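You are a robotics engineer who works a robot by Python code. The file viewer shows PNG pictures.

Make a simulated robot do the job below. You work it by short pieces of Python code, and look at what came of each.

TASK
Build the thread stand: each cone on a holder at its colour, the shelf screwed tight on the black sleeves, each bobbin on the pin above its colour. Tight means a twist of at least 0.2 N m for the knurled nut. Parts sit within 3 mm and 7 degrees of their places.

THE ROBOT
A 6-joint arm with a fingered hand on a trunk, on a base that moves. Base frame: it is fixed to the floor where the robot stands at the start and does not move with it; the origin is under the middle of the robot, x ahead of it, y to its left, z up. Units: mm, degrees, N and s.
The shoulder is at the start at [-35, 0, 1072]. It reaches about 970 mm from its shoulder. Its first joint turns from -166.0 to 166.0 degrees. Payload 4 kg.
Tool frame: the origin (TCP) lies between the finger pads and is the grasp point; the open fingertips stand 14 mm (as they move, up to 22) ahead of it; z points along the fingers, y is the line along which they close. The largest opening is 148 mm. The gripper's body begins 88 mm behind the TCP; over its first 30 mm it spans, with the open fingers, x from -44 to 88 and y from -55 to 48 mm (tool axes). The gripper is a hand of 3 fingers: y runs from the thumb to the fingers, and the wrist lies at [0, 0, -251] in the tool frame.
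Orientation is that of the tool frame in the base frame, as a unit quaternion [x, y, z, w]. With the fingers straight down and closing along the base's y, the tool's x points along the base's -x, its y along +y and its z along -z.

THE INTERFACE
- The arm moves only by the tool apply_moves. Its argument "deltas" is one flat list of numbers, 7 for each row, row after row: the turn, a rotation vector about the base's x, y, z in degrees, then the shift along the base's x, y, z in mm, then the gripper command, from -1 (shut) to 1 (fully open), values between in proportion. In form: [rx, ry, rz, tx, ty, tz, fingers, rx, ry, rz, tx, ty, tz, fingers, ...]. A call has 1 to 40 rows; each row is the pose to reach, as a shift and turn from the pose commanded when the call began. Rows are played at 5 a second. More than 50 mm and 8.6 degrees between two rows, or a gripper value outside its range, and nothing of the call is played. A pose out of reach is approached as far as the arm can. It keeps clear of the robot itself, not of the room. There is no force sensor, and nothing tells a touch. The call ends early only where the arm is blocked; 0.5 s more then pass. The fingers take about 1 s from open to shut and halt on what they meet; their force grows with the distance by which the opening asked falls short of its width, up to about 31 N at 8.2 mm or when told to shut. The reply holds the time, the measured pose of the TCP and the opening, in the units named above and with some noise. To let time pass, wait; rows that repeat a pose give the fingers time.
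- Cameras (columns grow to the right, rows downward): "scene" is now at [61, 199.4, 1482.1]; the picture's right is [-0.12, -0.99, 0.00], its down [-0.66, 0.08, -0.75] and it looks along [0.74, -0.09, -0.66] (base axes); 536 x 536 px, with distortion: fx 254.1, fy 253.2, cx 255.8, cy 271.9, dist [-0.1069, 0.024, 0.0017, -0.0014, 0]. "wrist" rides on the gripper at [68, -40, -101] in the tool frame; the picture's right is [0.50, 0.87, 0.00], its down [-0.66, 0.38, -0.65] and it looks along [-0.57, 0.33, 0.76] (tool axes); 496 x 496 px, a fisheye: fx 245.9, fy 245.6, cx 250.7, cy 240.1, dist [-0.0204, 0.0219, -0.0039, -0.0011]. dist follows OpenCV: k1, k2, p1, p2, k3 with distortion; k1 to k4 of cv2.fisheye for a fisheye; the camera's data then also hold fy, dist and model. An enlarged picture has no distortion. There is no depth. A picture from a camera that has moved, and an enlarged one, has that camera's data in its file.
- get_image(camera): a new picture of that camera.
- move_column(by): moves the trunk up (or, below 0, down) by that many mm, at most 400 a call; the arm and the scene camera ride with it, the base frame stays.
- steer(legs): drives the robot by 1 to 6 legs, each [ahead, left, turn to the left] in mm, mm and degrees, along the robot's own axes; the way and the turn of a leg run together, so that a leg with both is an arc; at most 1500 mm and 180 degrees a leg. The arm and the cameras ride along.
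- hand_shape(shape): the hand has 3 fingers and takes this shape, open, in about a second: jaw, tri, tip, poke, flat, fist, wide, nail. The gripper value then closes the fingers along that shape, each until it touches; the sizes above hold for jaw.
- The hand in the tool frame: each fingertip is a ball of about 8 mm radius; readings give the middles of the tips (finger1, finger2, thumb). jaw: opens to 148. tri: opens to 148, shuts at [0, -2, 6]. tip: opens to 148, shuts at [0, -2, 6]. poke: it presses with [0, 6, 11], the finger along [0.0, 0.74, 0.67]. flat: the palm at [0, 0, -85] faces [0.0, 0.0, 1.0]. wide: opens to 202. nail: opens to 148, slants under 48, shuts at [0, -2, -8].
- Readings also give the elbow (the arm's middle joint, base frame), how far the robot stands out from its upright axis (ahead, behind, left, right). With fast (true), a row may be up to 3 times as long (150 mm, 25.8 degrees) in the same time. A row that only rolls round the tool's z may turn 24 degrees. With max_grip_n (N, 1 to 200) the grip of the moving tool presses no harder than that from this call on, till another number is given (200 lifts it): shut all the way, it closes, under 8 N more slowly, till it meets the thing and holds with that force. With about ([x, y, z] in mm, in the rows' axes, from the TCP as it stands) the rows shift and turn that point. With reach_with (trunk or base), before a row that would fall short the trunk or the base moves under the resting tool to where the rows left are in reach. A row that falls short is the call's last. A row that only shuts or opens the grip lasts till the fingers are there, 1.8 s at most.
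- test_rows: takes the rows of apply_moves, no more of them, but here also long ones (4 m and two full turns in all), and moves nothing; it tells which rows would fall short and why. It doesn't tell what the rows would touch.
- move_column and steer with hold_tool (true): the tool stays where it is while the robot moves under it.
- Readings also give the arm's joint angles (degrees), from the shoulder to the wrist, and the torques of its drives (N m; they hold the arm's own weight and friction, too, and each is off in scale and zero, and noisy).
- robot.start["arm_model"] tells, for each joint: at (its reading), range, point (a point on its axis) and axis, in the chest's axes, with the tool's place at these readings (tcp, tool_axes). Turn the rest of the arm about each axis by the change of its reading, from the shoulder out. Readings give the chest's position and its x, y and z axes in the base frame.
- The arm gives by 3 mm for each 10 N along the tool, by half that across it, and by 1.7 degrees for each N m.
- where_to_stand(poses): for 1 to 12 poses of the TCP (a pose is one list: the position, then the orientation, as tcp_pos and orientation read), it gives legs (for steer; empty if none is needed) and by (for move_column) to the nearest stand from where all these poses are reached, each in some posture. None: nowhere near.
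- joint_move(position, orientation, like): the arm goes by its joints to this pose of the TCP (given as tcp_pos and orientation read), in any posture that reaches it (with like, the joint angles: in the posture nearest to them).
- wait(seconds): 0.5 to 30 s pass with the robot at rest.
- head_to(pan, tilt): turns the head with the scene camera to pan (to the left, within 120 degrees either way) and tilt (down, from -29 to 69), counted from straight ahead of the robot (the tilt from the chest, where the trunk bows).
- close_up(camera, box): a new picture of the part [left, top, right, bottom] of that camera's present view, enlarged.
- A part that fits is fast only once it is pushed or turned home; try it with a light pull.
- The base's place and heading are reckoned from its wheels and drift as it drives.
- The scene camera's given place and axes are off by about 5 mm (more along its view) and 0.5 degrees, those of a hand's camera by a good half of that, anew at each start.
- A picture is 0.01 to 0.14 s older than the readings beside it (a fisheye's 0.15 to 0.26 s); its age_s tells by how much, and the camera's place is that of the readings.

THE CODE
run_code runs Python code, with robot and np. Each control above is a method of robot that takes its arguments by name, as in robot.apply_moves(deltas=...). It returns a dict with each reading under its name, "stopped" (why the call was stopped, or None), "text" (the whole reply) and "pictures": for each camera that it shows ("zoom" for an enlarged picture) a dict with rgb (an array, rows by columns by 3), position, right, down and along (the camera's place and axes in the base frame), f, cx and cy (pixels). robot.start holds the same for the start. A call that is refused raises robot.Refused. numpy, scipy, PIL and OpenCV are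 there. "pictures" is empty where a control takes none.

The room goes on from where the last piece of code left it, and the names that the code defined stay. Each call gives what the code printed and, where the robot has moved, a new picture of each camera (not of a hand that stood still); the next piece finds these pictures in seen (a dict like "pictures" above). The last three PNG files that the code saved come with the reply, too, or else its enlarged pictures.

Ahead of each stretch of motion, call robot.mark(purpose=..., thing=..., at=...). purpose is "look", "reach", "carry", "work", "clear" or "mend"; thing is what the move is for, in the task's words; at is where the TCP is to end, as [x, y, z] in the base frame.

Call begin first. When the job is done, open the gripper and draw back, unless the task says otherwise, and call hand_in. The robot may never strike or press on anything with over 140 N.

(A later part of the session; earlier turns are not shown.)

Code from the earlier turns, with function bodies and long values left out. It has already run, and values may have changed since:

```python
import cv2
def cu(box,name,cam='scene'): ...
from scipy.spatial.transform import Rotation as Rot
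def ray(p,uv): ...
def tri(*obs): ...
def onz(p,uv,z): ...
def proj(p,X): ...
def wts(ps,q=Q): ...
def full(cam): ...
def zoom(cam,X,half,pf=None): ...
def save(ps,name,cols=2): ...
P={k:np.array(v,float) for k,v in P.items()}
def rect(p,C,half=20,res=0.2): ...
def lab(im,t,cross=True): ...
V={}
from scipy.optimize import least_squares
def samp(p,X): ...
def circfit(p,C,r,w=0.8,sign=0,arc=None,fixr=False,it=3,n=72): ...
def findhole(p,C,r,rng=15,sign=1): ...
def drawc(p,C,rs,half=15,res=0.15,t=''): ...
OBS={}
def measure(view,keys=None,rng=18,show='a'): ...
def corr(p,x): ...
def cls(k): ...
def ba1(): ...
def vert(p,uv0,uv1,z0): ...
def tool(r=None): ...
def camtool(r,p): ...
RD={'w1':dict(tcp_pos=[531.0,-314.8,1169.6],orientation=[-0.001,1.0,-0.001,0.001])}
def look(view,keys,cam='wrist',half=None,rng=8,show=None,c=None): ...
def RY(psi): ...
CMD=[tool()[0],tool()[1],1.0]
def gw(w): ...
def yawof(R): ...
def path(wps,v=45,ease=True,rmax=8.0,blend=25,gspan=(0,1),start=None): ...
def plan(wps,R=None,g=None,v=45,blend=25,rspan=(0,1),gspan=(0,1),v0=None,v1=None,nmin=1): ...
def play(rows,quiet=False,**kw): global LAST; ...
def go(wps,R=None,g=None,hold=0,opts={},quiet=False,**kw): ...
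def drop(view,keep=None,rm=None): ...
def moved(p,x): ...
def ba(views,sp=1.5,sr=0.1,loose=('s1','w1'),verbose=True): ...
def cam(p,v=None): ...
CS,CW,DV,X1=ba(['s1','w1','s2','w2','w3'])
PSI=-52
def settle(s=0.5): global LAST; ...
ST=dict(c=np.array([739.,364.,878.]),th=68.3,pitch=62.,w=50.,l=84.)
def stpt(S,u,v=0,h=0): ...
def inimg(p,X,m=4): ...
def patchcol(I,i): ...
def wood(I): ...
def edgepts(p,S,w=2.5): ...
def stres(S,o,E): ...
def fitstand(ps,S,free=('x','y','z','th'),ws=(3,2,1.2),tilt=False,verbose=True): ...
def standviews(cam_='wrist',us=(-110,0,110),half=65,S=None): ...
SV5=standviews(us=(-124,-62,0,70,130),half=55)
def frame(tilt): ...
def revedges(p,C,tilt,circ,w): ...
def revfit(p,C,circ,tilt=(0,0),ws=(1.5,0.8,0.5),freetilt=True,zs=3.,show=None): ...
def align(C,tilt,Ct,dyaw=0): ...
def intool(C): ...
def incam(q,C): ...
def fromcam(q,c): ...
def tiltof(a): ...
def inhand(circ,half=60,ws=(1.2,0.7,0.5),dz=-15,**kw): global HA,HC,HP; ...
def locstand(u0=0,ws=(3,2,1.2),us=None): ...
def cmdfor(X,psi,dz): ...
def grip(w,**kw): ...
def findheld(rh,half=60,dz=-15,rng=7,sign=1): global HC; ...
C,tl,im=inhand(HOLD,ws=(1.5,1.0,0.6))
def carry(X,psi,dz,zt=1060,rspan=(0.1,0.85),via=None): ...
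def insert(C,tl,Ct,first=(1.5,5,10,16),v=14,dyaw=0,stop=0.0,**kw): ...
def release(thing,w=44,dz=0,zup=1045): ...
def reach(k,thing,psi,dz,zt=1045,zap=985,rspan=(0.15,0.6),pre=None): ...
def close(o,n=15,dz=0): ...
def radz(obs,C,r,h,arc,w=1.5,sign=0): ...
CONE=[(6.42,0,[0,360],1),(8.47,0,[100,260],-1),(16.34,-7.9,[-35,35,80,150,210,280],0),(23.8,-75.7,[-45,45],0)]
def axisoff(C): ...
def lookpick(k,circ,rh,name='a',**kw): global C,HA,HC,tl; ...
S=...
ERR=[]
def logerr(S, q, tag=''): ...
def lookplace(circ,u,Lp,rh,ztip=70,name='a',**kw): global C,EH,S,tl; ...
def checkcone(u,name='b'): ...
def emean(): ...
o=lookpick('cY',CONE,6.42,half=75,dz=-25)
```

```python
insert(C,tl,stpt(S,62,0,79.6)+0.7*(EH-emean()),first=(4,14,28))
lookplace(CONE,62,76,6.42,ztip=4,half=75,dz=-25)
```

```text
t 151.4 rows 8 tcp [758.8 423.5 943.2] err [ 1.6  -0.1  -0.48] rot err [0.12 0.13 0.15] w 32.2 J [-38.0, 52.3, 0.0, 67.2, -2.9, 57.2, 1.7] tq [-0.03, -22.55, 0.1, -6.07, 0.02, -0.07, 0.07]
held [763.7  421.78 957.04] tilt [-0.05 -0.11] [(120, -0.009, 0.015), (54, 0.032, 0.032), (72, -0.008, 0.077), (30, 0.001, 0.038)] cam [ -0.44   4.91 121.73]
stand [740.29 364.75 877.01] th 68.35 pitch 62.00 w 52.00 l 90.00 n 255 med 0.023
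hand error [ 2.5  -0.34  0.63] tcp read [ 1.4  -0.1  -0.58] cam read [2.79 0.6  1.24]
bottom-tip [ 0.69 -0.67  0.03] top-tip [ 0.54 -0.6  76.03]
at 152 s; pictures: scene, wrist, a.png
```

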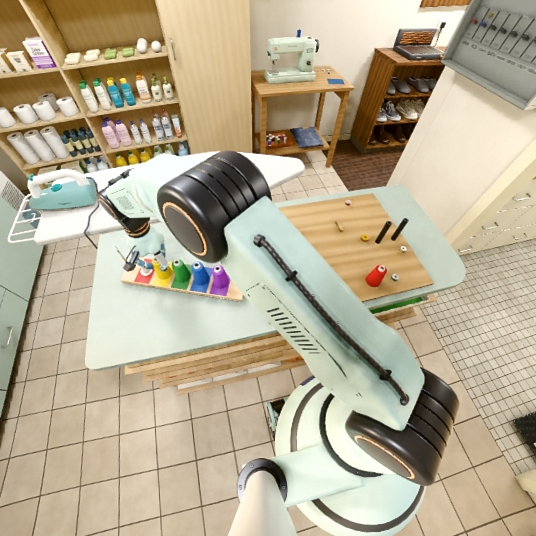

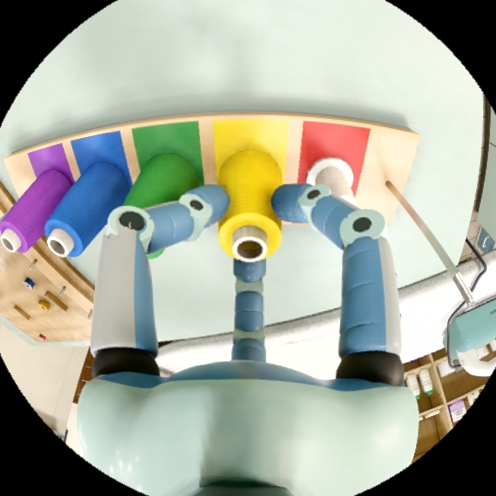

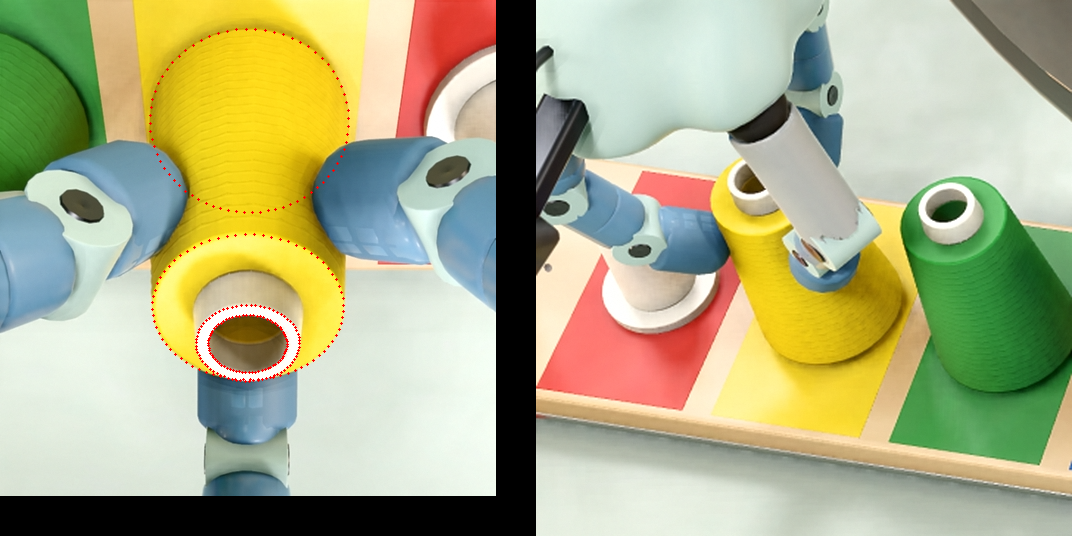

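```python
release("yellow cone",w=55)
reach('cR',"red cone",PSI,-13,zt=1040,zap=995)
o=lookpick('cR',CONE,6.42,half=75,dz=-25)
checkcone(62)
```

```text
t 157.8 rows 21 tcp [ 598.3 -220.4  927. ] err [ 0.06 -1.   -2.32] rot err [-0.   -0.    0.05] w 54.7 J [36.1, 28.7, 0.0, 120.2, 5.1, 28.0, -78.4] tq [0.96, -16.8, -0.09, -4.41, -0.01, -0.08, 0.1]
held [ 603.8  -221.54  941.25] tilt [-0.02  0.16] [(120, -0.01, 0.027), (54, 0.023, 0.023), (72, -0.03, 0.073), (30, -0.003, 0.031)] cam [  0.5    4.63 121.44]
offset from axis [ 1.09 -0.37  0.  ] top above TCP 12.989861164815547
cone 62 [ 0.36 -0.67 80.24] [ 0.01 -0.28] [(120, -0.109, 0.116), (54, 0.078, 0.085), (72, 0.069, 0.106), (30, -0.005, 0.056)]
at 158 s; pictures: scene, wrist, a.png, b.png
```

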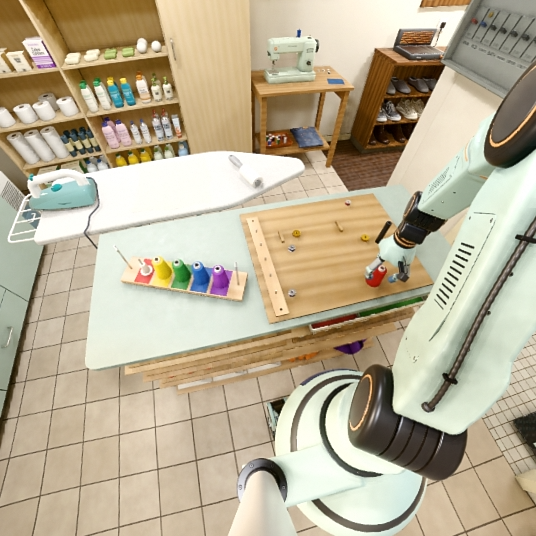

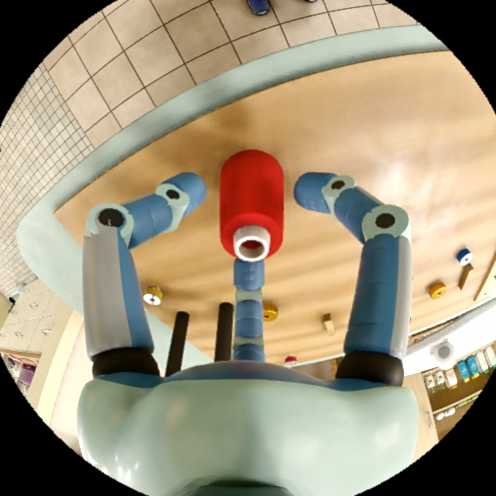

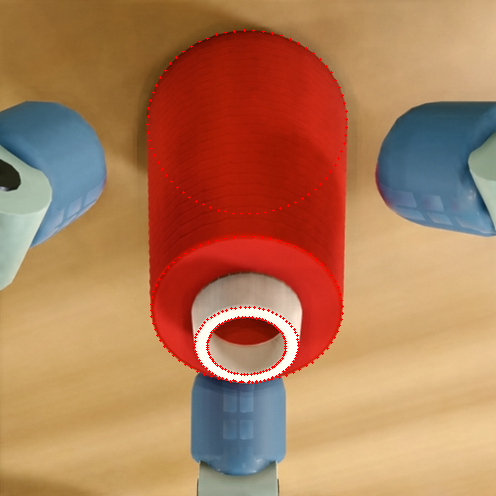

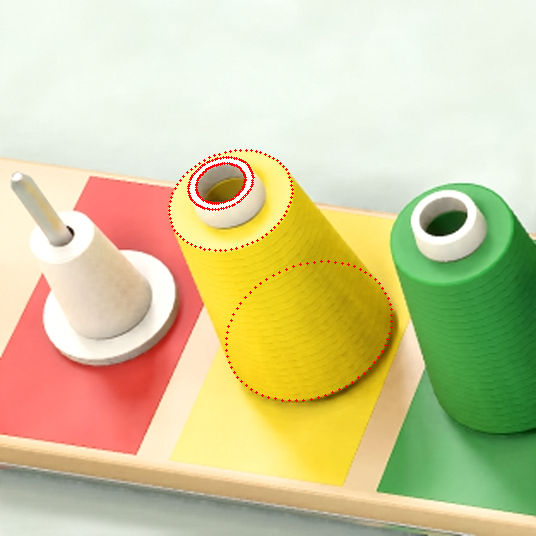

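```python
close(o*0.7,n=18)
robot.mark(purpose="carry",thing="red cone",at=cmdfor(stpt(ST,124,0,80),PSI,-13).tolist())
carry(stpt(ST,124,0,70+12+76),PSI,-13,zt=1043,via=(742,180,1043))
lookplace(CONE,124,76,6.42,half=75,dz=-25)
```

```text
t 160.0 rows 1 tcp [ 598.4 -220.2  927.3] err [ 0.16 -0.8  -2.02] rot err [-0.05 -0.1   0.05] w 30.0 J [36.0, 28.6, 0.0, 120.2, 5.1, 27.9, -78.3] tq [1.4, -16.56, -0.05, -4.89, 0.02, 0.0, 0.07]
[[19.8, 12.0, 5.6], [-21.7, 12.3, 5.1], [0.1, -21.1, 5.7]]
t 164.8 rows 22 tcp [ 782.8  477.9 1020.7] err [ 2.09 -2.04 -0.7 ] rot err [-0.15 -0.05  0.05] w 30.0 J [-40.7, 59.6, 0.0, 39.4, -2.8, 78.0, 3.4] tq [0.08, -26.07, -0.34, -7.78, 0.15, -0.06, 0.02]
held [ 786.36  478.4  1033.6 ] tilt [-0.1   0.02] [(120, 0.001, 0.017), (54, 0.02, 0.021), (72, -0.031, 0.054), (30, -0.002, 0.034)] cam [  0.97   4.12 120.53]
stand [739.46 364.2  876.54] th 68.27 pitch 62.00 w 52.00 l 90.00 n 300 med 0.036
hand error [ 2.93 -0.82 -0.82] tcp read [ 2.29 -1.94 -0.4 ] cam read [ 2.38 -0.41 -0.69]
bottom-tip [ 0.97 -1.12 11.06] top-tip [ 1.   -0.99 87.06]
at 165 s; pictures: scene, wrist, a.png
```

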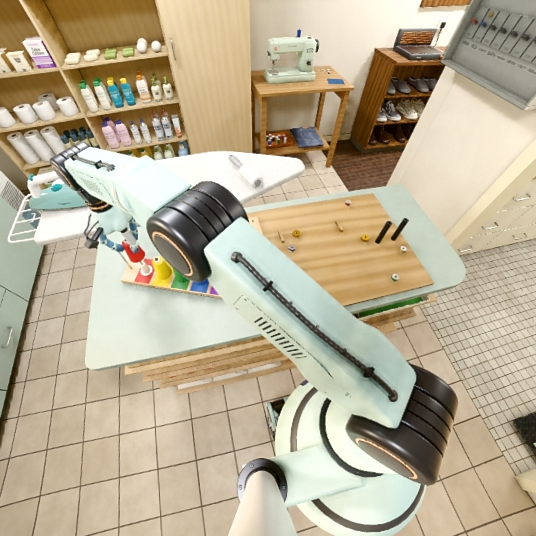

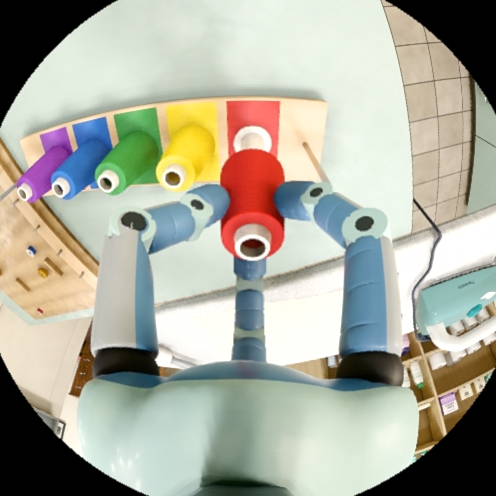

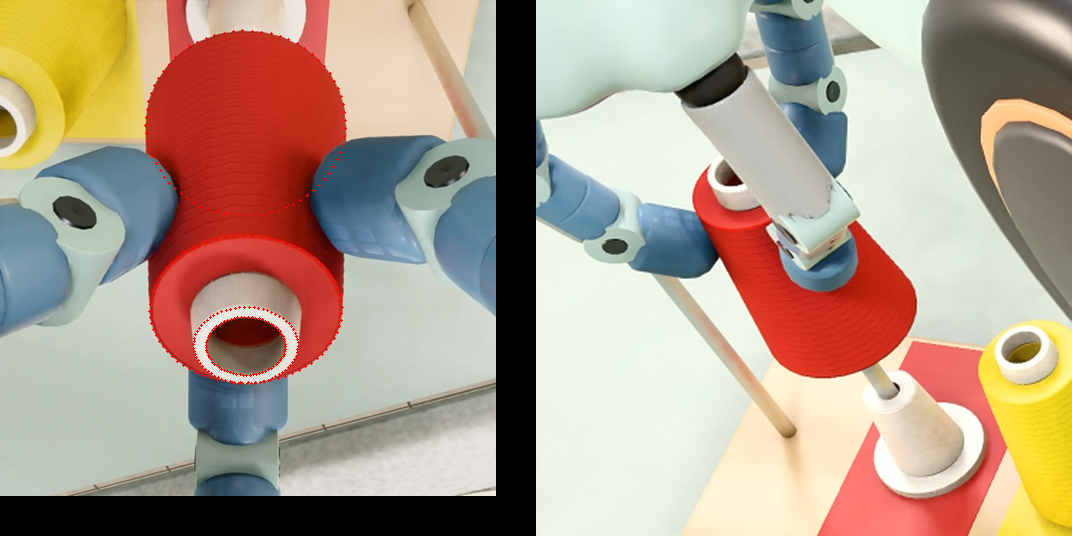

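```python
insert(C,tl,stpt(S,124,0,79.6)+0.7*(EH-emean()),first=(4,14,28))
lookplace(CONE,124,76,6.42,ztip=4,half=75,dz=-25)
pf=full('wrist');PP=[zoom('wrist',stpt(S,177.5,0,h),45,pf) for h in (10,118)];PPS=S
save(PP,'b')
```

```text
t 167.3 rows 8 tcp [783.  479.7 943.3] err [ 2.84 -0.54 -0.07] rot err [-0.15 -0.08  0.05] w 30.0 J [-40.5, 63.7, 0.0, 43.9, -2.8, 69.3, 3.5] tq [-0.64, -26.29, -0.25, -7.32, 0.06, -0.08, 0.13]
held [785.99 478.45 957.67] tilt [-0.03 -0.15] [(120, 0.001, 0.016), (54, 0.028, 0.028), (72, -0.052, 0.078), (30, -0.015, 0.041)] cam [  0.97   4.13 120.61]
stand [739.89 363.56 877.52] th 68.32 pitch 62.00 w 52.00 l 90.00 n 162 med 0.023
hand error [ 2.67 -0.4   0.4 ] tcp read [ 2.44 -0.34  0.03] cam read [ 2.56 -0.64  1.51]
bottom-tip [ 0.49 -0.37  0.15] top-tip [ 0.28 -0.34 76.15]
at 168 s; pictures: scene, wrist, a.png, b.png
```

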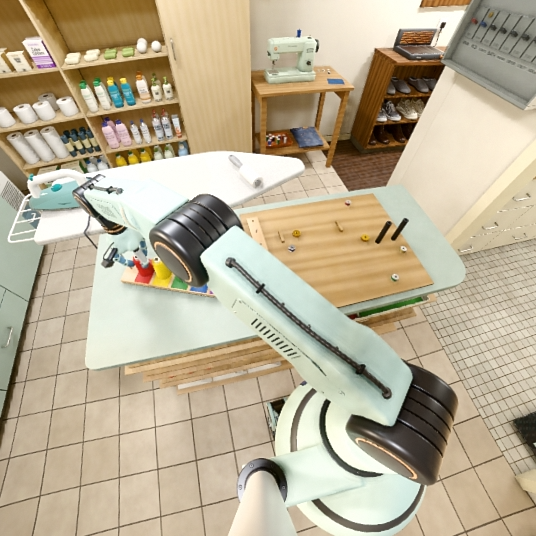

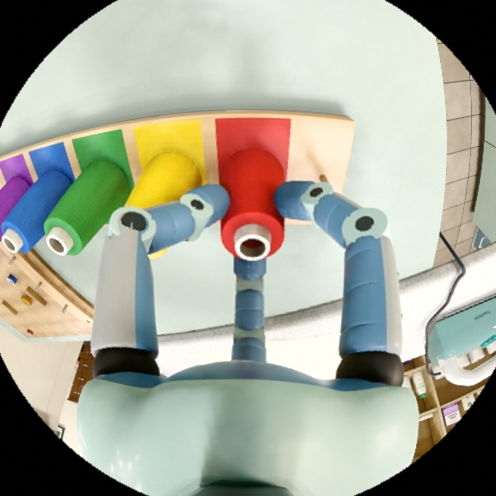

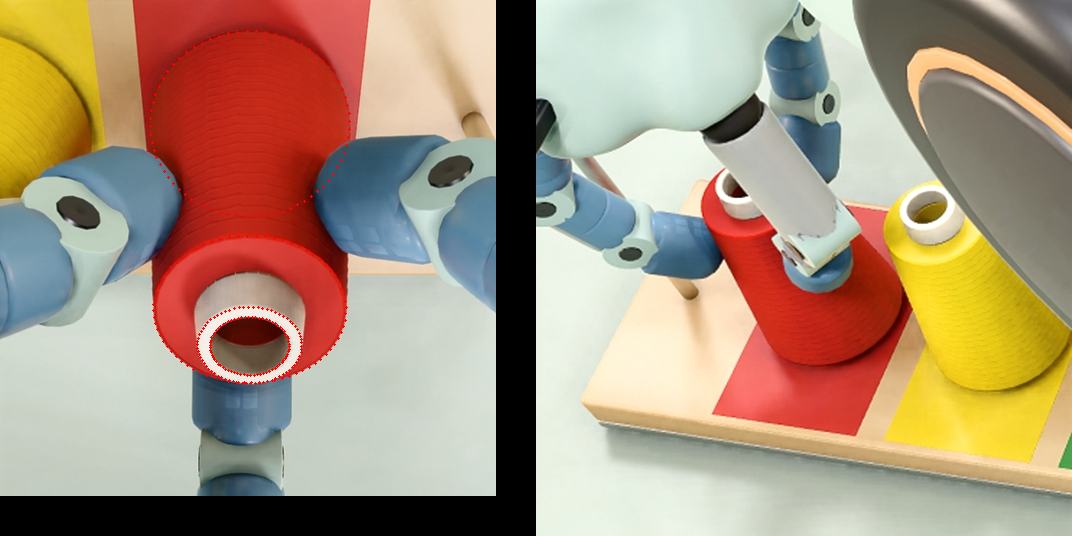

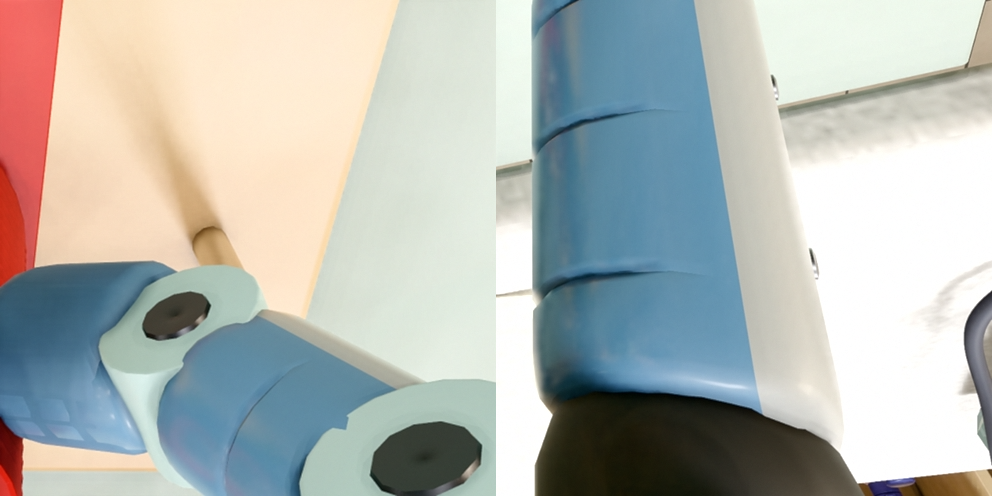

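```python
SLV=[(3.65,0,[0,360],1),(8.85,0,[100,260],0),(8.9,-100,[-75,75],1)]
release("red cone",w=50)
reach('s1',"black sleeve",PSI,-20,zt=1040,zap=1010)
o=lookpick('s1',SLV,3.6,half=80,dz=-35)
checkcone(124)
Sx=fitstand([cam(p,'s2') for p in standviews('scene',half=40)],ST)
ims=[]
for u in (-177.5,177.5):
    z=cam(zoom('scene',stpt(Sx,u,0,62),25),'s2')
    ims+=[drawc(z,stpt(Sx,u,0,0),3,8,0.06),drawc(z,stpt(Sx,u,0,124),[2,3],8,0.06)]
z=cam(SV5[0]);Sw=fitstand([cam(p) for p in SV5],ST)
ims+=[drawc(z,stpt(Sw,-177.5,0,0),3,8,0.06),drawc(cam(SV5[4]),stpt(Sw,177.5,0,0),3,8,0.06),drawc(cam(PP[0]),stpt(PPS,177.5,0,0),3,8,0.06),drawc(cam(RD['w5']['full']),stpt(Sw,-177.5,0,124),[2,3],8,0.06)]
save(ims,'c',4)
```

```text
t 174.1 rows 24 tcp [ 743.5 -307.3  946.9] err [2.65 0.98 0.39] rot err [0.   0.   0.05] w 49.4 J [34.7, 44.8, 0.0, 81.8, 3.0, 50.1, -74.5] tq [1.84, -21.48, -0.03, -6.49, 0.01, -0.07, 0.03]
held [ 747.81 -312.29  964.32] tilt [-0.    0.42] [(120, -0.038, 0.132), (54, 0.03, 0.045), (50, 0.003, 0.025)] cam [ -2.31   8.14 119.01]
offset from axis [ 1.02 -3.33  0.  ] top above TCP 17.146157191870678
cone 124 [ 1.97  0.4  77.92] [-0.28  0.01] [(120, -0.038, 0.062), (54, 0.07, 0.078), (72, 0.01, 0.13), (30, -0.012, 0.117)]
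stand [740.83 363.75 875.61] th 68.29 pitch 62.00 w 52.00 l 90.00 n 419 med 0.054
stand [739.42 363.8  876.36] th 68.37 pitch 62.00 w 52.00 l 90.00 n 744 med 0.049
at 175 s; pictures: scene, wrist, a.png, b.png, c.png
```

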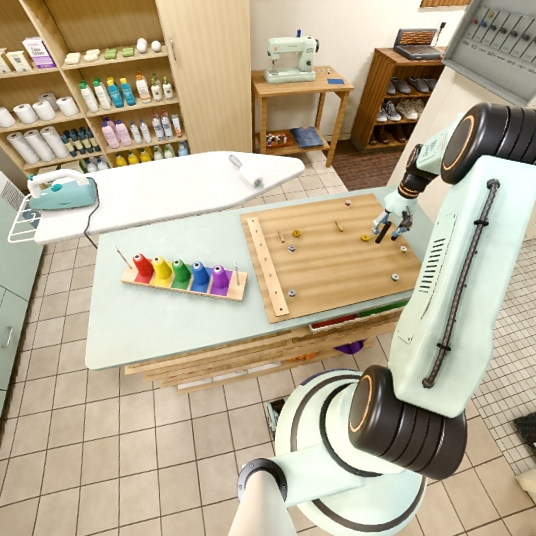

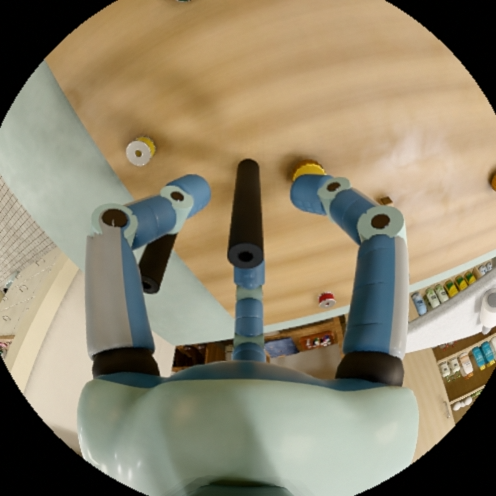

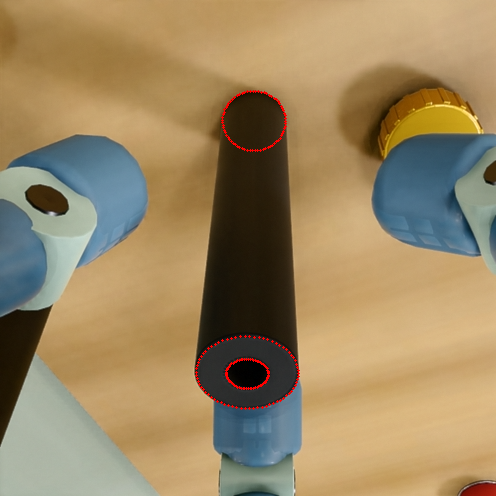

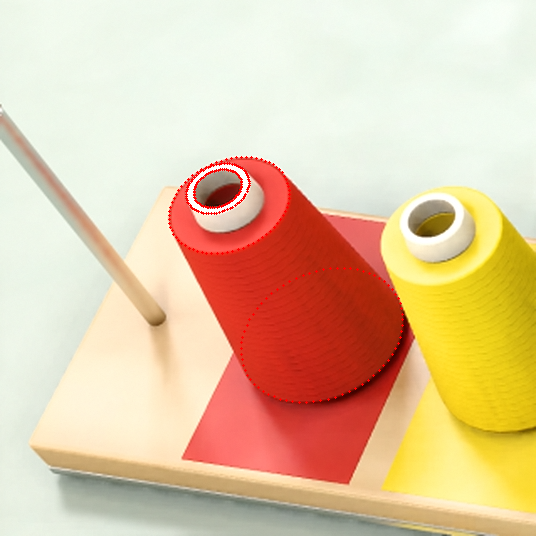

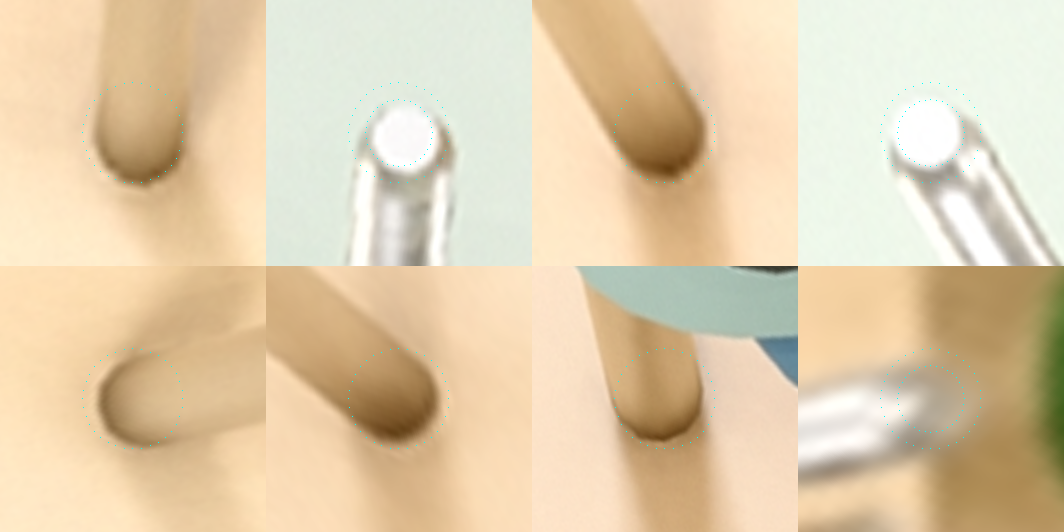

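```python
q=cam(HP);pf=full('wrist');qt=cam(zoom('wrist',C,41,pf));qb=cam(zoom('wrist',C-[0,0,100],41,pf))
Et=revedges(qt,C,tl,[(8.85,0,[95,265],0)],0.6);Eb=revedges(qb,C,tl,[(8.9,-100,[-80,80],1)],0.7);Eh=revedges(qt,C,tl,[(3.6,0,[0,360],1)],0.8)
def rr(E,C,h):
    o=q['position'];X=o+E[:,:3]*((C[2]+h-o[2])/E[:,2])[:,None];return np.hypot(*(X-C)[:,:2].T)
s=least_squares(lambda x:np.concatenate([rr(Et,x[:3],0)-x[3],rr(Eb,x[:3],-100)-x[4]]),[*C,8.85,8.85],loss='cauchy',f_scale=0.05)
print(s.x,np.median(np.abs(s.fun)),np.percentile(rr(Eh,s.x[:3],0),[10,50,90]));Cs=s.x[:3];print(axisoff(Cs))
def gam(im,g=0.45): return (255*(im/255.)**g).astype(np.uint8)
save([gam(qt['rgb']),gam(qb['rgb'])],'a')
```

```text
[ 747.22 -312.34  964.26    9.32    9.01] 0.029005771568609617 [3.03 3.57 4.24]
(array([ 0.43, -3.38,  0.  ]), np.float64(17.085341274944106))
at 175 s; pictures: a.png
```

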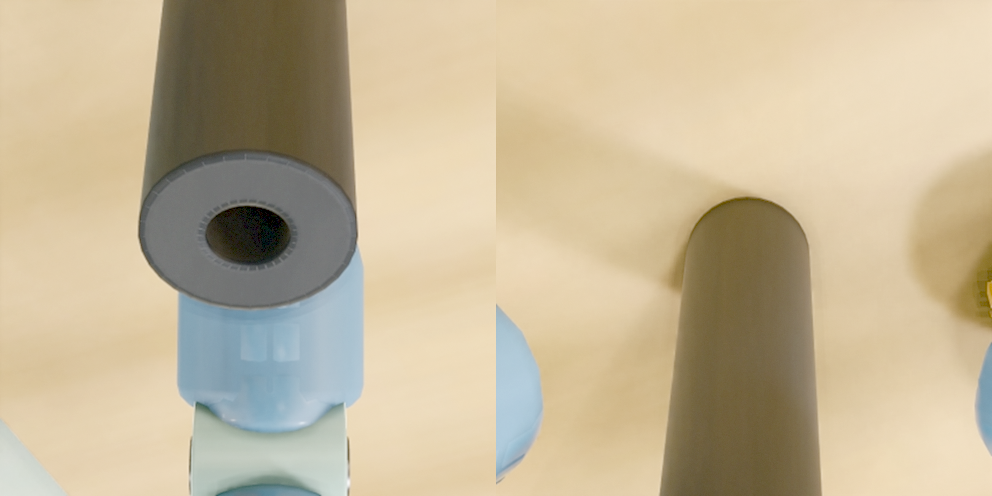

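```python
look('w6',['s1','s2','bY','bR','n1','bB'],show='a',rng=5)
def resect(view,keys,rot=0.08):
    ob=[(OBS[view,k],P[k]) for k in keys]
    def f(x):
        r=[x[3:]/rot,x[:3]/3]
        for (p,uv,_),X in ob:
            o,d=ray(moved(corr(p,CW if p['rgb'].shape[0]==496 else CS),x),uv);e=(X-o)-d*((X-o)@d);r.append(e/(0.15+0.0005*np.linalg.norm(X-o)))
        return np.concatenate(r)
    s=least_squares(f,np.zeros(6),loss='soft_l1');print(view,s.x,s.fun[6:].reshape(-1,3).round(1).tolist());return s.x
DV['w6']=resect('w6',['s1','s2','bY','bR'])
q=cam(V['w6']['s1'],'w6');q['rgb']=gam(q['rgb'])
Cs=P['s1']
th=np.radians(np.arange(0,360,3.));rs=np.arange(2,11,0.05);az=np.arctan2(*(q['position']-Cs)[1::-1])
X=Cs+np.stack([np.cos(th+az),np.sin(th+az),0*th],1)[:,None,:]*rs[None,:,None]
I=samp(q,X).mean(2);im=cv2.resize(np.clip(I*1.6,0,255).astype(np.uint8).T,None,fx=5,fy=3,interpolation=cv2.INTER_NEAREST);im=np.dstack([im]*3)
for r_ in (3.5,4,8.5,9): im[int((r_-2)/0.05*3),::4]=(255,0,0)
save([im],'b')
qb2=moved(qb,DV['w6']);print('bottom',np.percentile(np.hypot(*((qb2['position']+Eb[:,:3]*((Cs[2]-99.6-qb2['position'][2])/Eb[:,2])[:,None])-Cs)[:,:2].T),[5,25,50,75,95]))
```

```text
w6 [-0.44  2.63  0.68  0.02  0.03  0.02] [[0.3, -0.3, 0.4], [-0.1, 0.1, -0.2], [-0.2, -0.0, -0.0], [-0.1, 0.4, -0.2]]
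bottom [8.69 8.72 8.78 8.9  9.04]
at 175 s; pictures: a.png, b.png
```

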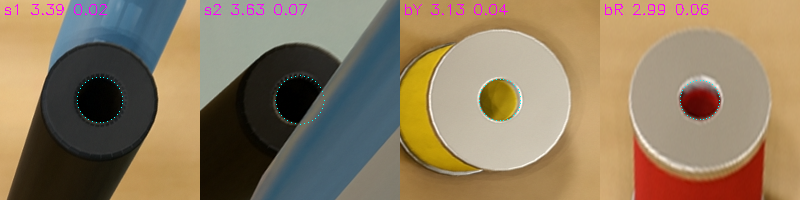

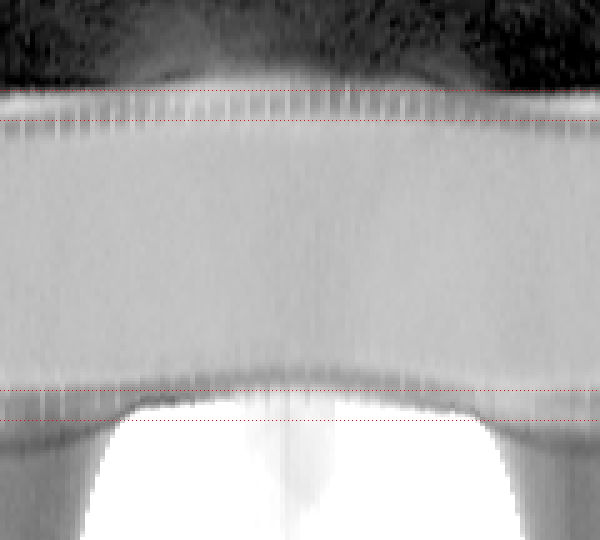

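```python
SLV=[(3.5,-0.5,[-70,70],1),(8.97,-0.5,[95,265],1),(8.97,-99.5,[-80,80],1)]+[(8.97,h,[81,88,-87,-80],1) for h in (-3,-6,-62,-70,-78,-86,-94)]
HC=incam(cam(HP),np.array([747.0,-312.3,964.5]));HA=incam(cam(HP),cam(HP)['position']+[0,0,1.])
C,tl,im=inhand(SLV,half=80,dz=-35,ws=(1.2,0.7,0.5));o,h=axisoff(C);print(o,h,C+DV['w6'][:3]-P['s1'])
close(o*0.8,n=18)
settle();findheld(3.5);C,tl,im=inhand(SLV,half=80,dz=-35,ws=(1.5,0.8,0.5));save([im],'a')
```

```text
held [ 747.4  -312.25  965.1 ] tilt [0.06 0.41] [(47, -0.005, 0.011), (57, 0.014, 0.048), (54, -0.005, 0.021), (6, 0.039, 0.039), (6, 0.046, 0.046), (6, 0.002, 0.005), (6, -0.039, 0.039), (6, -0.067, 0.067), (6, -0.026, 0.029), (6, 0.209, 0.222)] cam [ -2.43   8.35 118.16]
[ 0.6  -3.29  0.  ] 17.92474287367167 [ 1.07 -0.46 -0.74]
t 176.8 rows 2 tcp [ 743.4 -310.6  946.9] err [2.07 0.31 0.39] rot err [-0.05 -0.1   0.05] w 12.5 J [35.0, 45.1, 0.0, 81.3, 3.0, 50.3, -74.7] tq [1.59, -22.11, -0.18, -6.6, 0.02, 0.02, 0.07]
[[11.9, 7.2, 4.4], [-12.3, 7.2, 5.9], [-0.3, -12.9, 5.4]]
held [ 748.96 -313.59  966.42] tilt [1.12 1.38] [(47, -0.002, 0.011), (57, -0.001, 0.033), (54, 0.001, 0.029), (6, 0.045, 0.045), (6, 0.05, 0.05), (6, 0.001, 0.017), (6, -0.017, 0.019), (6, -0.014, 0.017), (6, -0.002, 0.041), (6, 0.003, 0.208)] cam [ -0.73   9.23 117.32]
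at 177 s; pictures: scene, wrist, a.png
```

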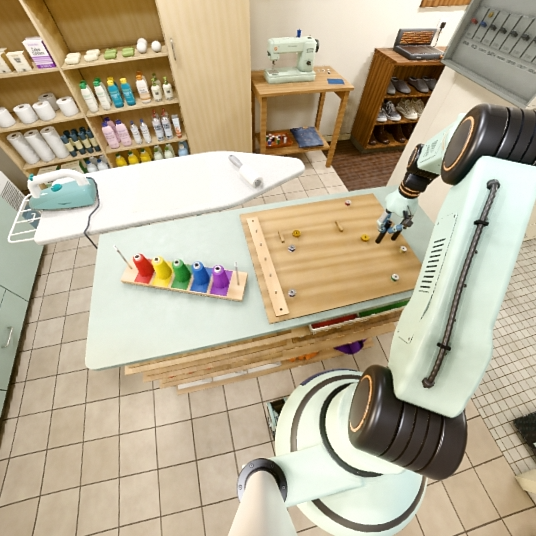

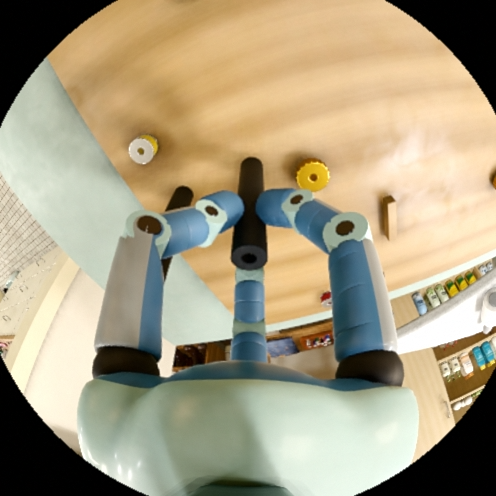

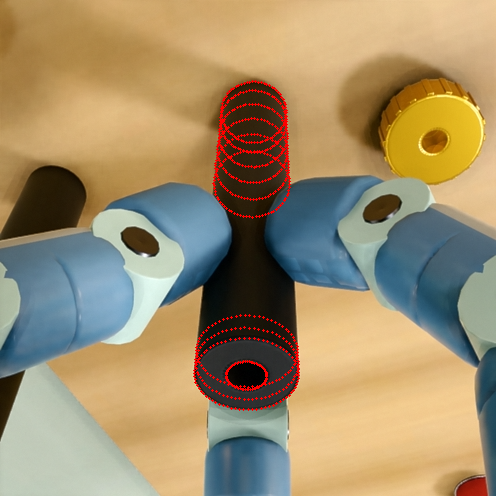

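```python
SLV=[(3.47,-0.5,[-70,70],1),(8.88,-0.5,[95,265],1),(8.88,-99.5,[-80,80],1)]+[(8.88,h,[81,88,-87,-80],1) for h in (-3,-6,-62,-70,-78,-86)]
UP=178.;HPOST=124.
robot.mark(purpose="carry",thing="black sleeve",at=cmdfor(stpt(ST,-UP,0,100),PSI,-19).tolist())
tg=cmdfor(stpt(ST,-UP,0,HPOST+26+100),PSI,-19);c=CMD[0].copy()
Rc=Rot.from_matrix(frame([1.1,1.0])).inv()
go([[c[0],c[1],1010],[tg[0]+15,tg[1]-130,tg[2]+6],tg],Rc*CMD[1],blend=[45,80],rspan=(0.1,0.8));settle()
def locstand(u0=0,ws=(3,2,1.2),us=None):
    ps=standviews(us=us or [u for u in (-124,-62,0,62,124) if abs(u-u0)<190],half=55)
    S=fitstand([cam(p) for p in ps],ST,ws=ws);return S,ps
lookplace(SLV,-UP,100,3.5,ztip=HPOST,half=80,dz=-35)
pz=cam(zoom('wrist',stpt(S,-UP,0,HPOST),41))
save([drawc(pz,stpt(S,-UP,0,HPOST),[2,3],8,0.04),drawc(cam(zoom('wrist',stpt(S,-UP,0,0),41)),stpt(S,-UP,0,0),[2.6],8,0.04)],'b')
```

```text
t 180.9 rows 16 tcp [ 671.4  197.9 1104.7] err [ 2.11 -1.34 -2.7 ] rot err [-0.02  0.02  0.05] w 13.0 J [-23.5, 12.5, 0.0, 107.6, -3.6, 55.9, -12.3] tq [0.74, -14.52, -0.11, -6.84, 0.08, -0.08, 0.03]
held [ 676.19  195.53 1126.54] tilt [-0.56  1.67] [(47, -0.006, 0.014), (57, -0.009, 0.072), (54, -0.004, 0.021), (6, 0.04, 0.04), (6, 0.072, 0.072), (6, 0.042, 0.042), (6, 0.014, 0.018), (6, 0.025, 0.025), (6, 0.017, 0.017)] cam [  0.06  10.09 117.15]
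stand [740.32 363.14 877.35] th 68.19 pitch 62.00 w 52.00 l 90.00 n 445 med 0.036
hand error [ 2.12 -0.57 -1.07] tcp read [ 2.31 -1.64 -2.5 ] cam read [ 2.44 -1.23 -0.12]
bottom-tip [-0.92 -3.32 25.24] top-tip [  2.    -2.35 125.19]
at 181 s; pictures: scene, wrist, a.png, b.png
```

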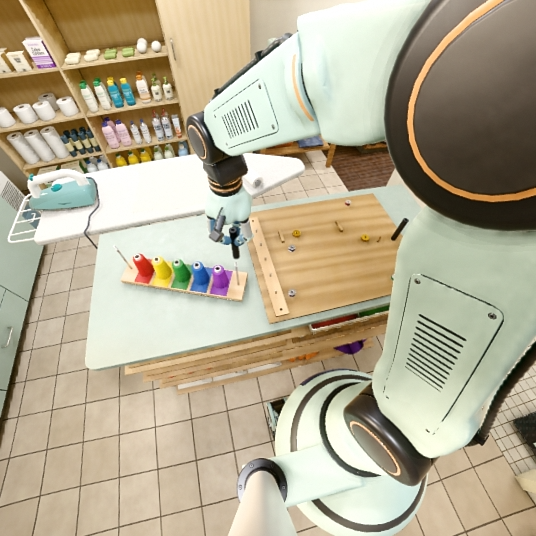

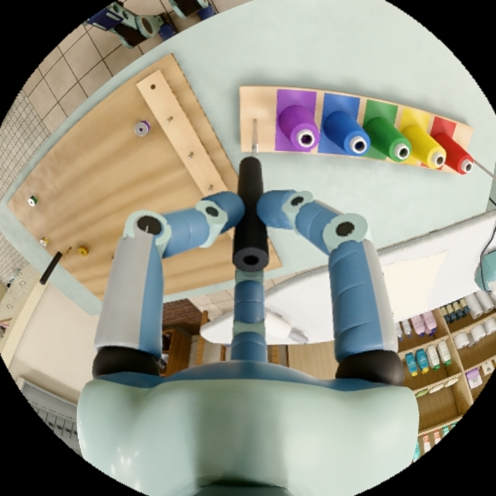

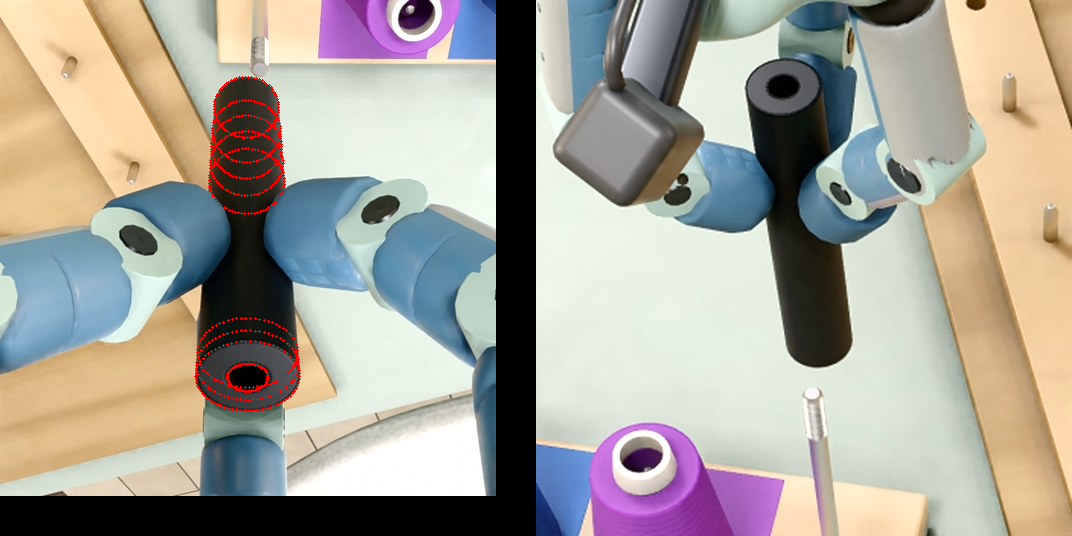

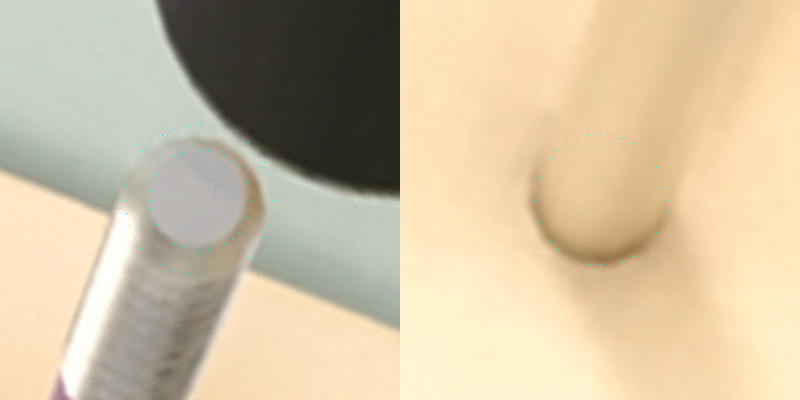

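```python
pt,R=align(C,tl,stpt(S,-UP,0,HPOST+4+100)+0.7*(EH-emean()))
go([pt],R,v=12);settle()
lookplace(SLV,-UP,100,3.5,ztip=HPOST,half=80,dz=-35)
def scenecheck(circ,u,Lp,ztip,Cg,half=22):
    z=cam(zoom('scene',Cg-[0,0,Lp/2],half),'s2');Cc,tc,info,im=revfit(z,Cg-S['c']+Sx['c'],circ,tl,ws=(2,1.2,0.8),zs=0.5)
    B=Cc-Lp*frame(tc)[:,2];print('scene: bottom-tip',B-stpt(Sx,u,0,ztip),'tilt',tc,info[:3]);save([im],'b')
scenecheck(SLV,-UP,100,HPOST,C)
```

```text
t 182.2 rows 2 tcp [ 670.   199.3 1083.7] err [ 2.21 -2.05 -1.71] rot err [-0.05 -0.1   0.07] w 13.4 J [-23.8, 13.0, 0.0, 111.1, -4.3, 50.0, -11.4] tq [0.3, -14.36, -0.18, -6.78, -0.03, -0.09, 0.09]
held [ 673.76  198.56 1105.28] tilt [-0.27 -0.06] [(47, -0.009, 0.018), (57, -0.006, 0.061), (54, -0.004, 0.025), (6, 0.04, 0.044), (6, 0.124, 0.124), (6, 0.043, 0.043), (6, 0.034, 0.034), (6, 0.021, 0.021), (6, 0.027, 0.027)] cam [  0.16  10.18 117.07]
stand [739.24 365.21 877.72] th 68.36 pitch 62.00 w 52.00 l 90.00 n 381 med 0.031
hand error [ 2.35 -1.79 -1.31] tcp read [ 2.21 -2.35 -1.51] cam read [ 1.59 -0.39  0.01]
bottom-tip [ 0.27 -1.66  3.56] top-tip [  0.16  -1.2  103.56]
scene: bottom-tip [-3.86 -1.49  9.48] tilt [-0.39 -0.79] [(47, 0.423, 0.423), (57, 0.005, 0.029), (54, -0.002, 0.045)]
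at 183 s; pictures: scene, wrist, a.png, b.png
```

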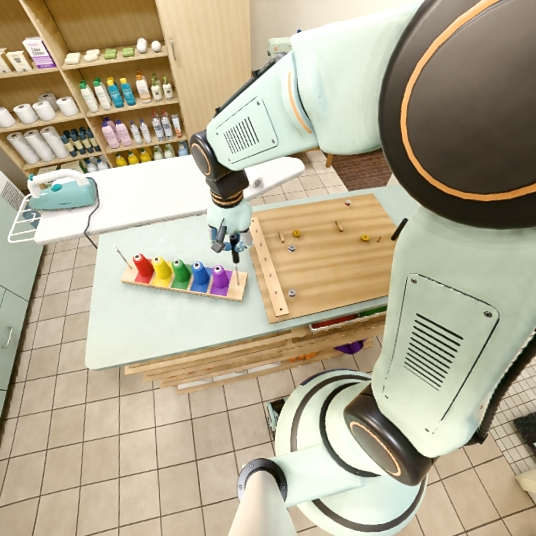

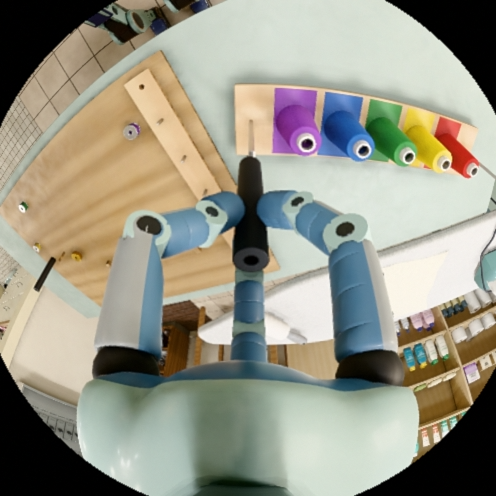

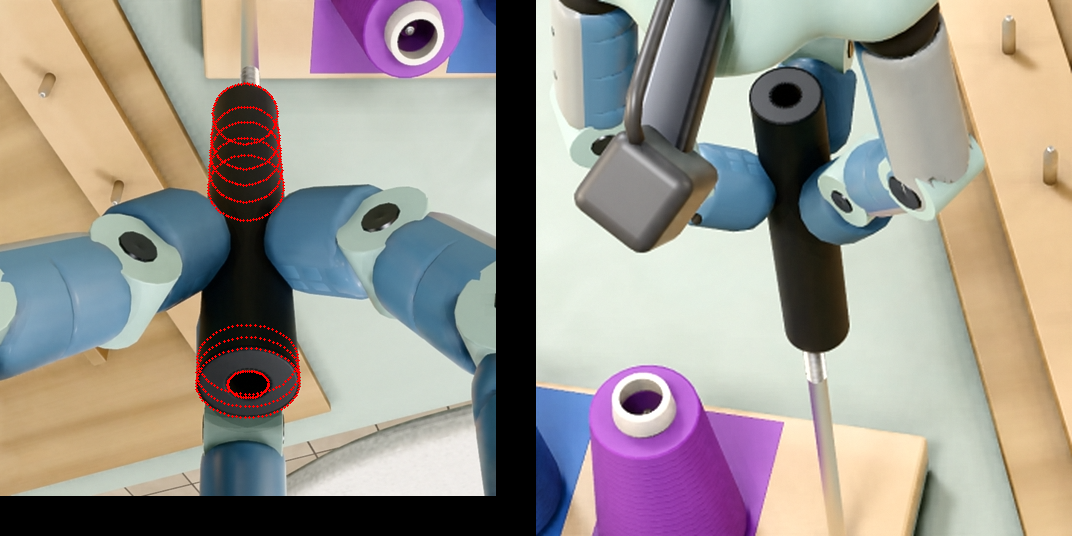

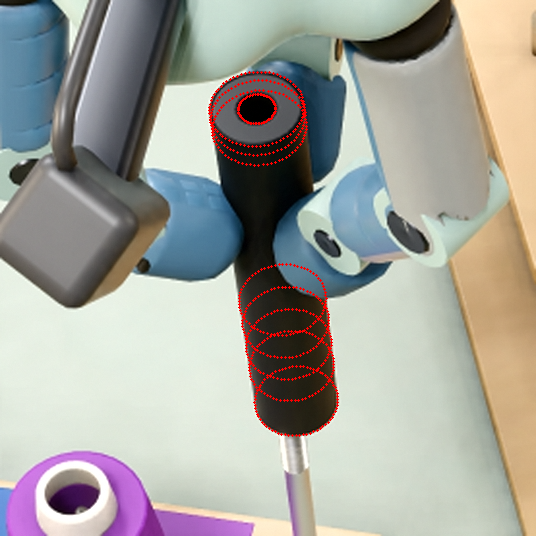

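```python
pt,R=align(C,tl,stpt(S,-UP,0,HPOST+1.5+100)+0.25*(EH-[2.3,-0.3,-0.8]))
go([pt],R,v=12);settle()
lookplace(SLV,-UP,100,3.5,ztip=HPOST,half=80,dz=-35)
```

```text
t 183.2 rows 1 tcp [ 670.2  201.7 1082.7] err [ 2.58 -0.57 -0.53] rot err [-0.31 -0.16  0.07] w 13.5 J [-23.9, 13.1, 0.0, 111.1, -4.3, 49.9, -11.2] tq [0.2, -14.21, -0.15, -7.07, -0.01, -0.07, 0.09]
held [ 674.37  198.08 1102.68] tilt [-0.26 -0.13] [(47, -0.01, 0.016), (57, -0.013, 0.062), (54, -0.004, 0.016), (6, 0.022, 0.022), (6, 0.055, 0.055), (6, 0.037, 0.037), (6, 0.034, 0.034), (6, 0.013, 0.013), (6, 0.023, 0.023)] cam [  0.24  10.14 117.08]
stand [740.2  363.72 876.45] th 68.29 pitch 62.00 w 52.00 l 90.00 n 372 med 0.048
hand error [ 1.97 -1.28 -0.78] tcp read [ 2.58 -0.67 -0.53] cam read [ 2.17 -1.36 -0.73]
bottom-tip [ 0.24 -0.73  2.23] top-tip [  0.02  -0.27 102.23]
at 184 s; pictures: scene, wrist, a.png
```

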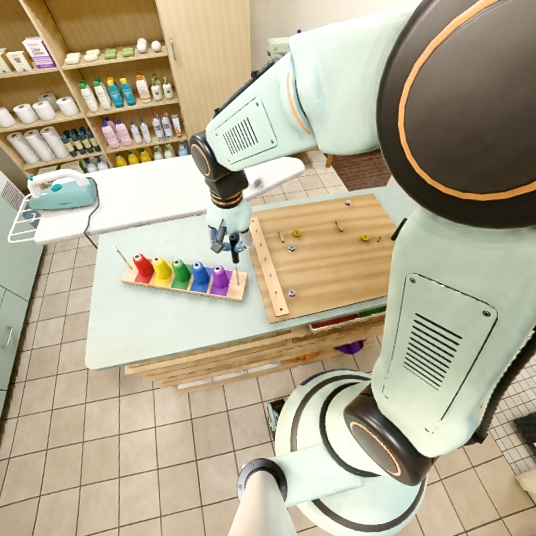

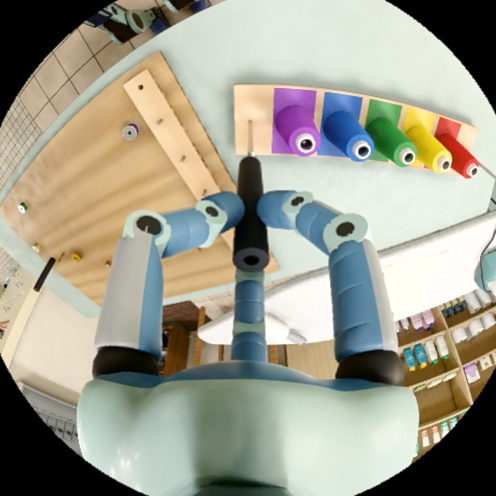

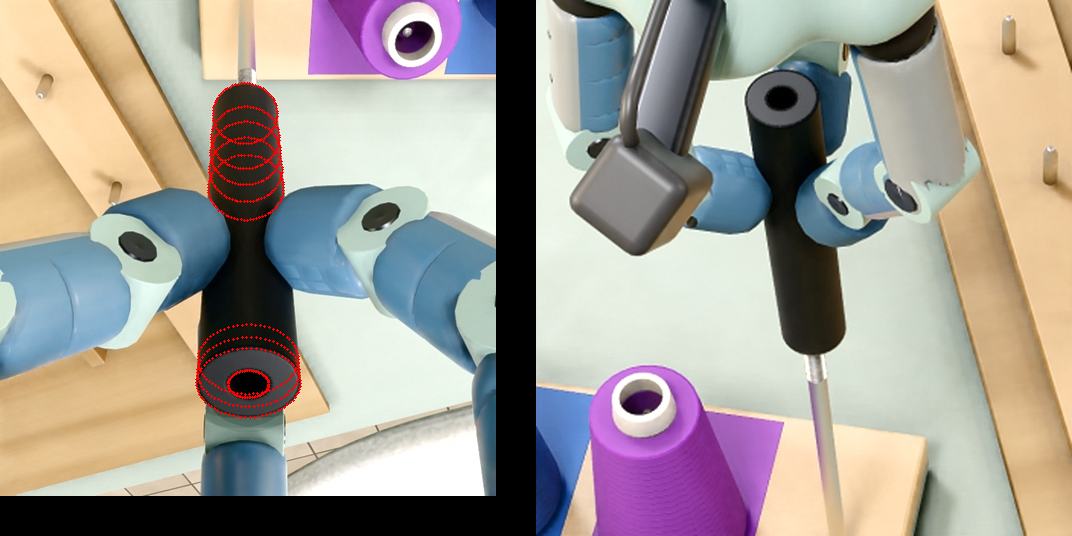

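```python
g=CMD[2]
play([[0,0,0,-0.1,0.4,z,g] for z in (-2,-4.5,-8,-14)]);settle()
lookplace(SLV,-UP,100,3.5,ztip=HPOST,half=80,dz=-35)
```

```text
t 185.0 rows 4 tcp [ 670.4  201.  1067.9] err [ 2.88 -1.67 -1.33] rot err [-0.37 -0.01  0.07] w 12.6 J [-24.0, 14.4, 0.0, 112.2, -4.5, 47.6, -10.9] tq [0.46, -14.8, -0.08, -6.55, 0.04, -0.14, 0.03]
held [ 673.63  200.36 1090.  ] tilt [-0.15 -0.5 ] [(47, -0.011, 0.021), (57, 0.006, 0.063), (54, -0.003, 0.022), (6, 0.025, 0.045), (6, 0.069, 0.069), (6, 0.024, 0.024), (6, 0.017, 0.017), (6, 0.01, 0.013), (6, 0.008, 0.022)] cam [ -0.1    9.81 117.09]
stand [740.03 364.81 878.83] th 68.29 pitch 62.00 w 52.00 l 90.00 n 345 med 0.041
hand error [ 2.04 -0.07 -1.46] tcp read [ 2.88 -1.67 -1.23] cam read [2.07 0.94 0.97]
bottom-tip [  0.3    0.67 -12.83] top-tip [-0.57  0.93 87.17]
at 186 s; pictures: scene, wrist, a.png
```

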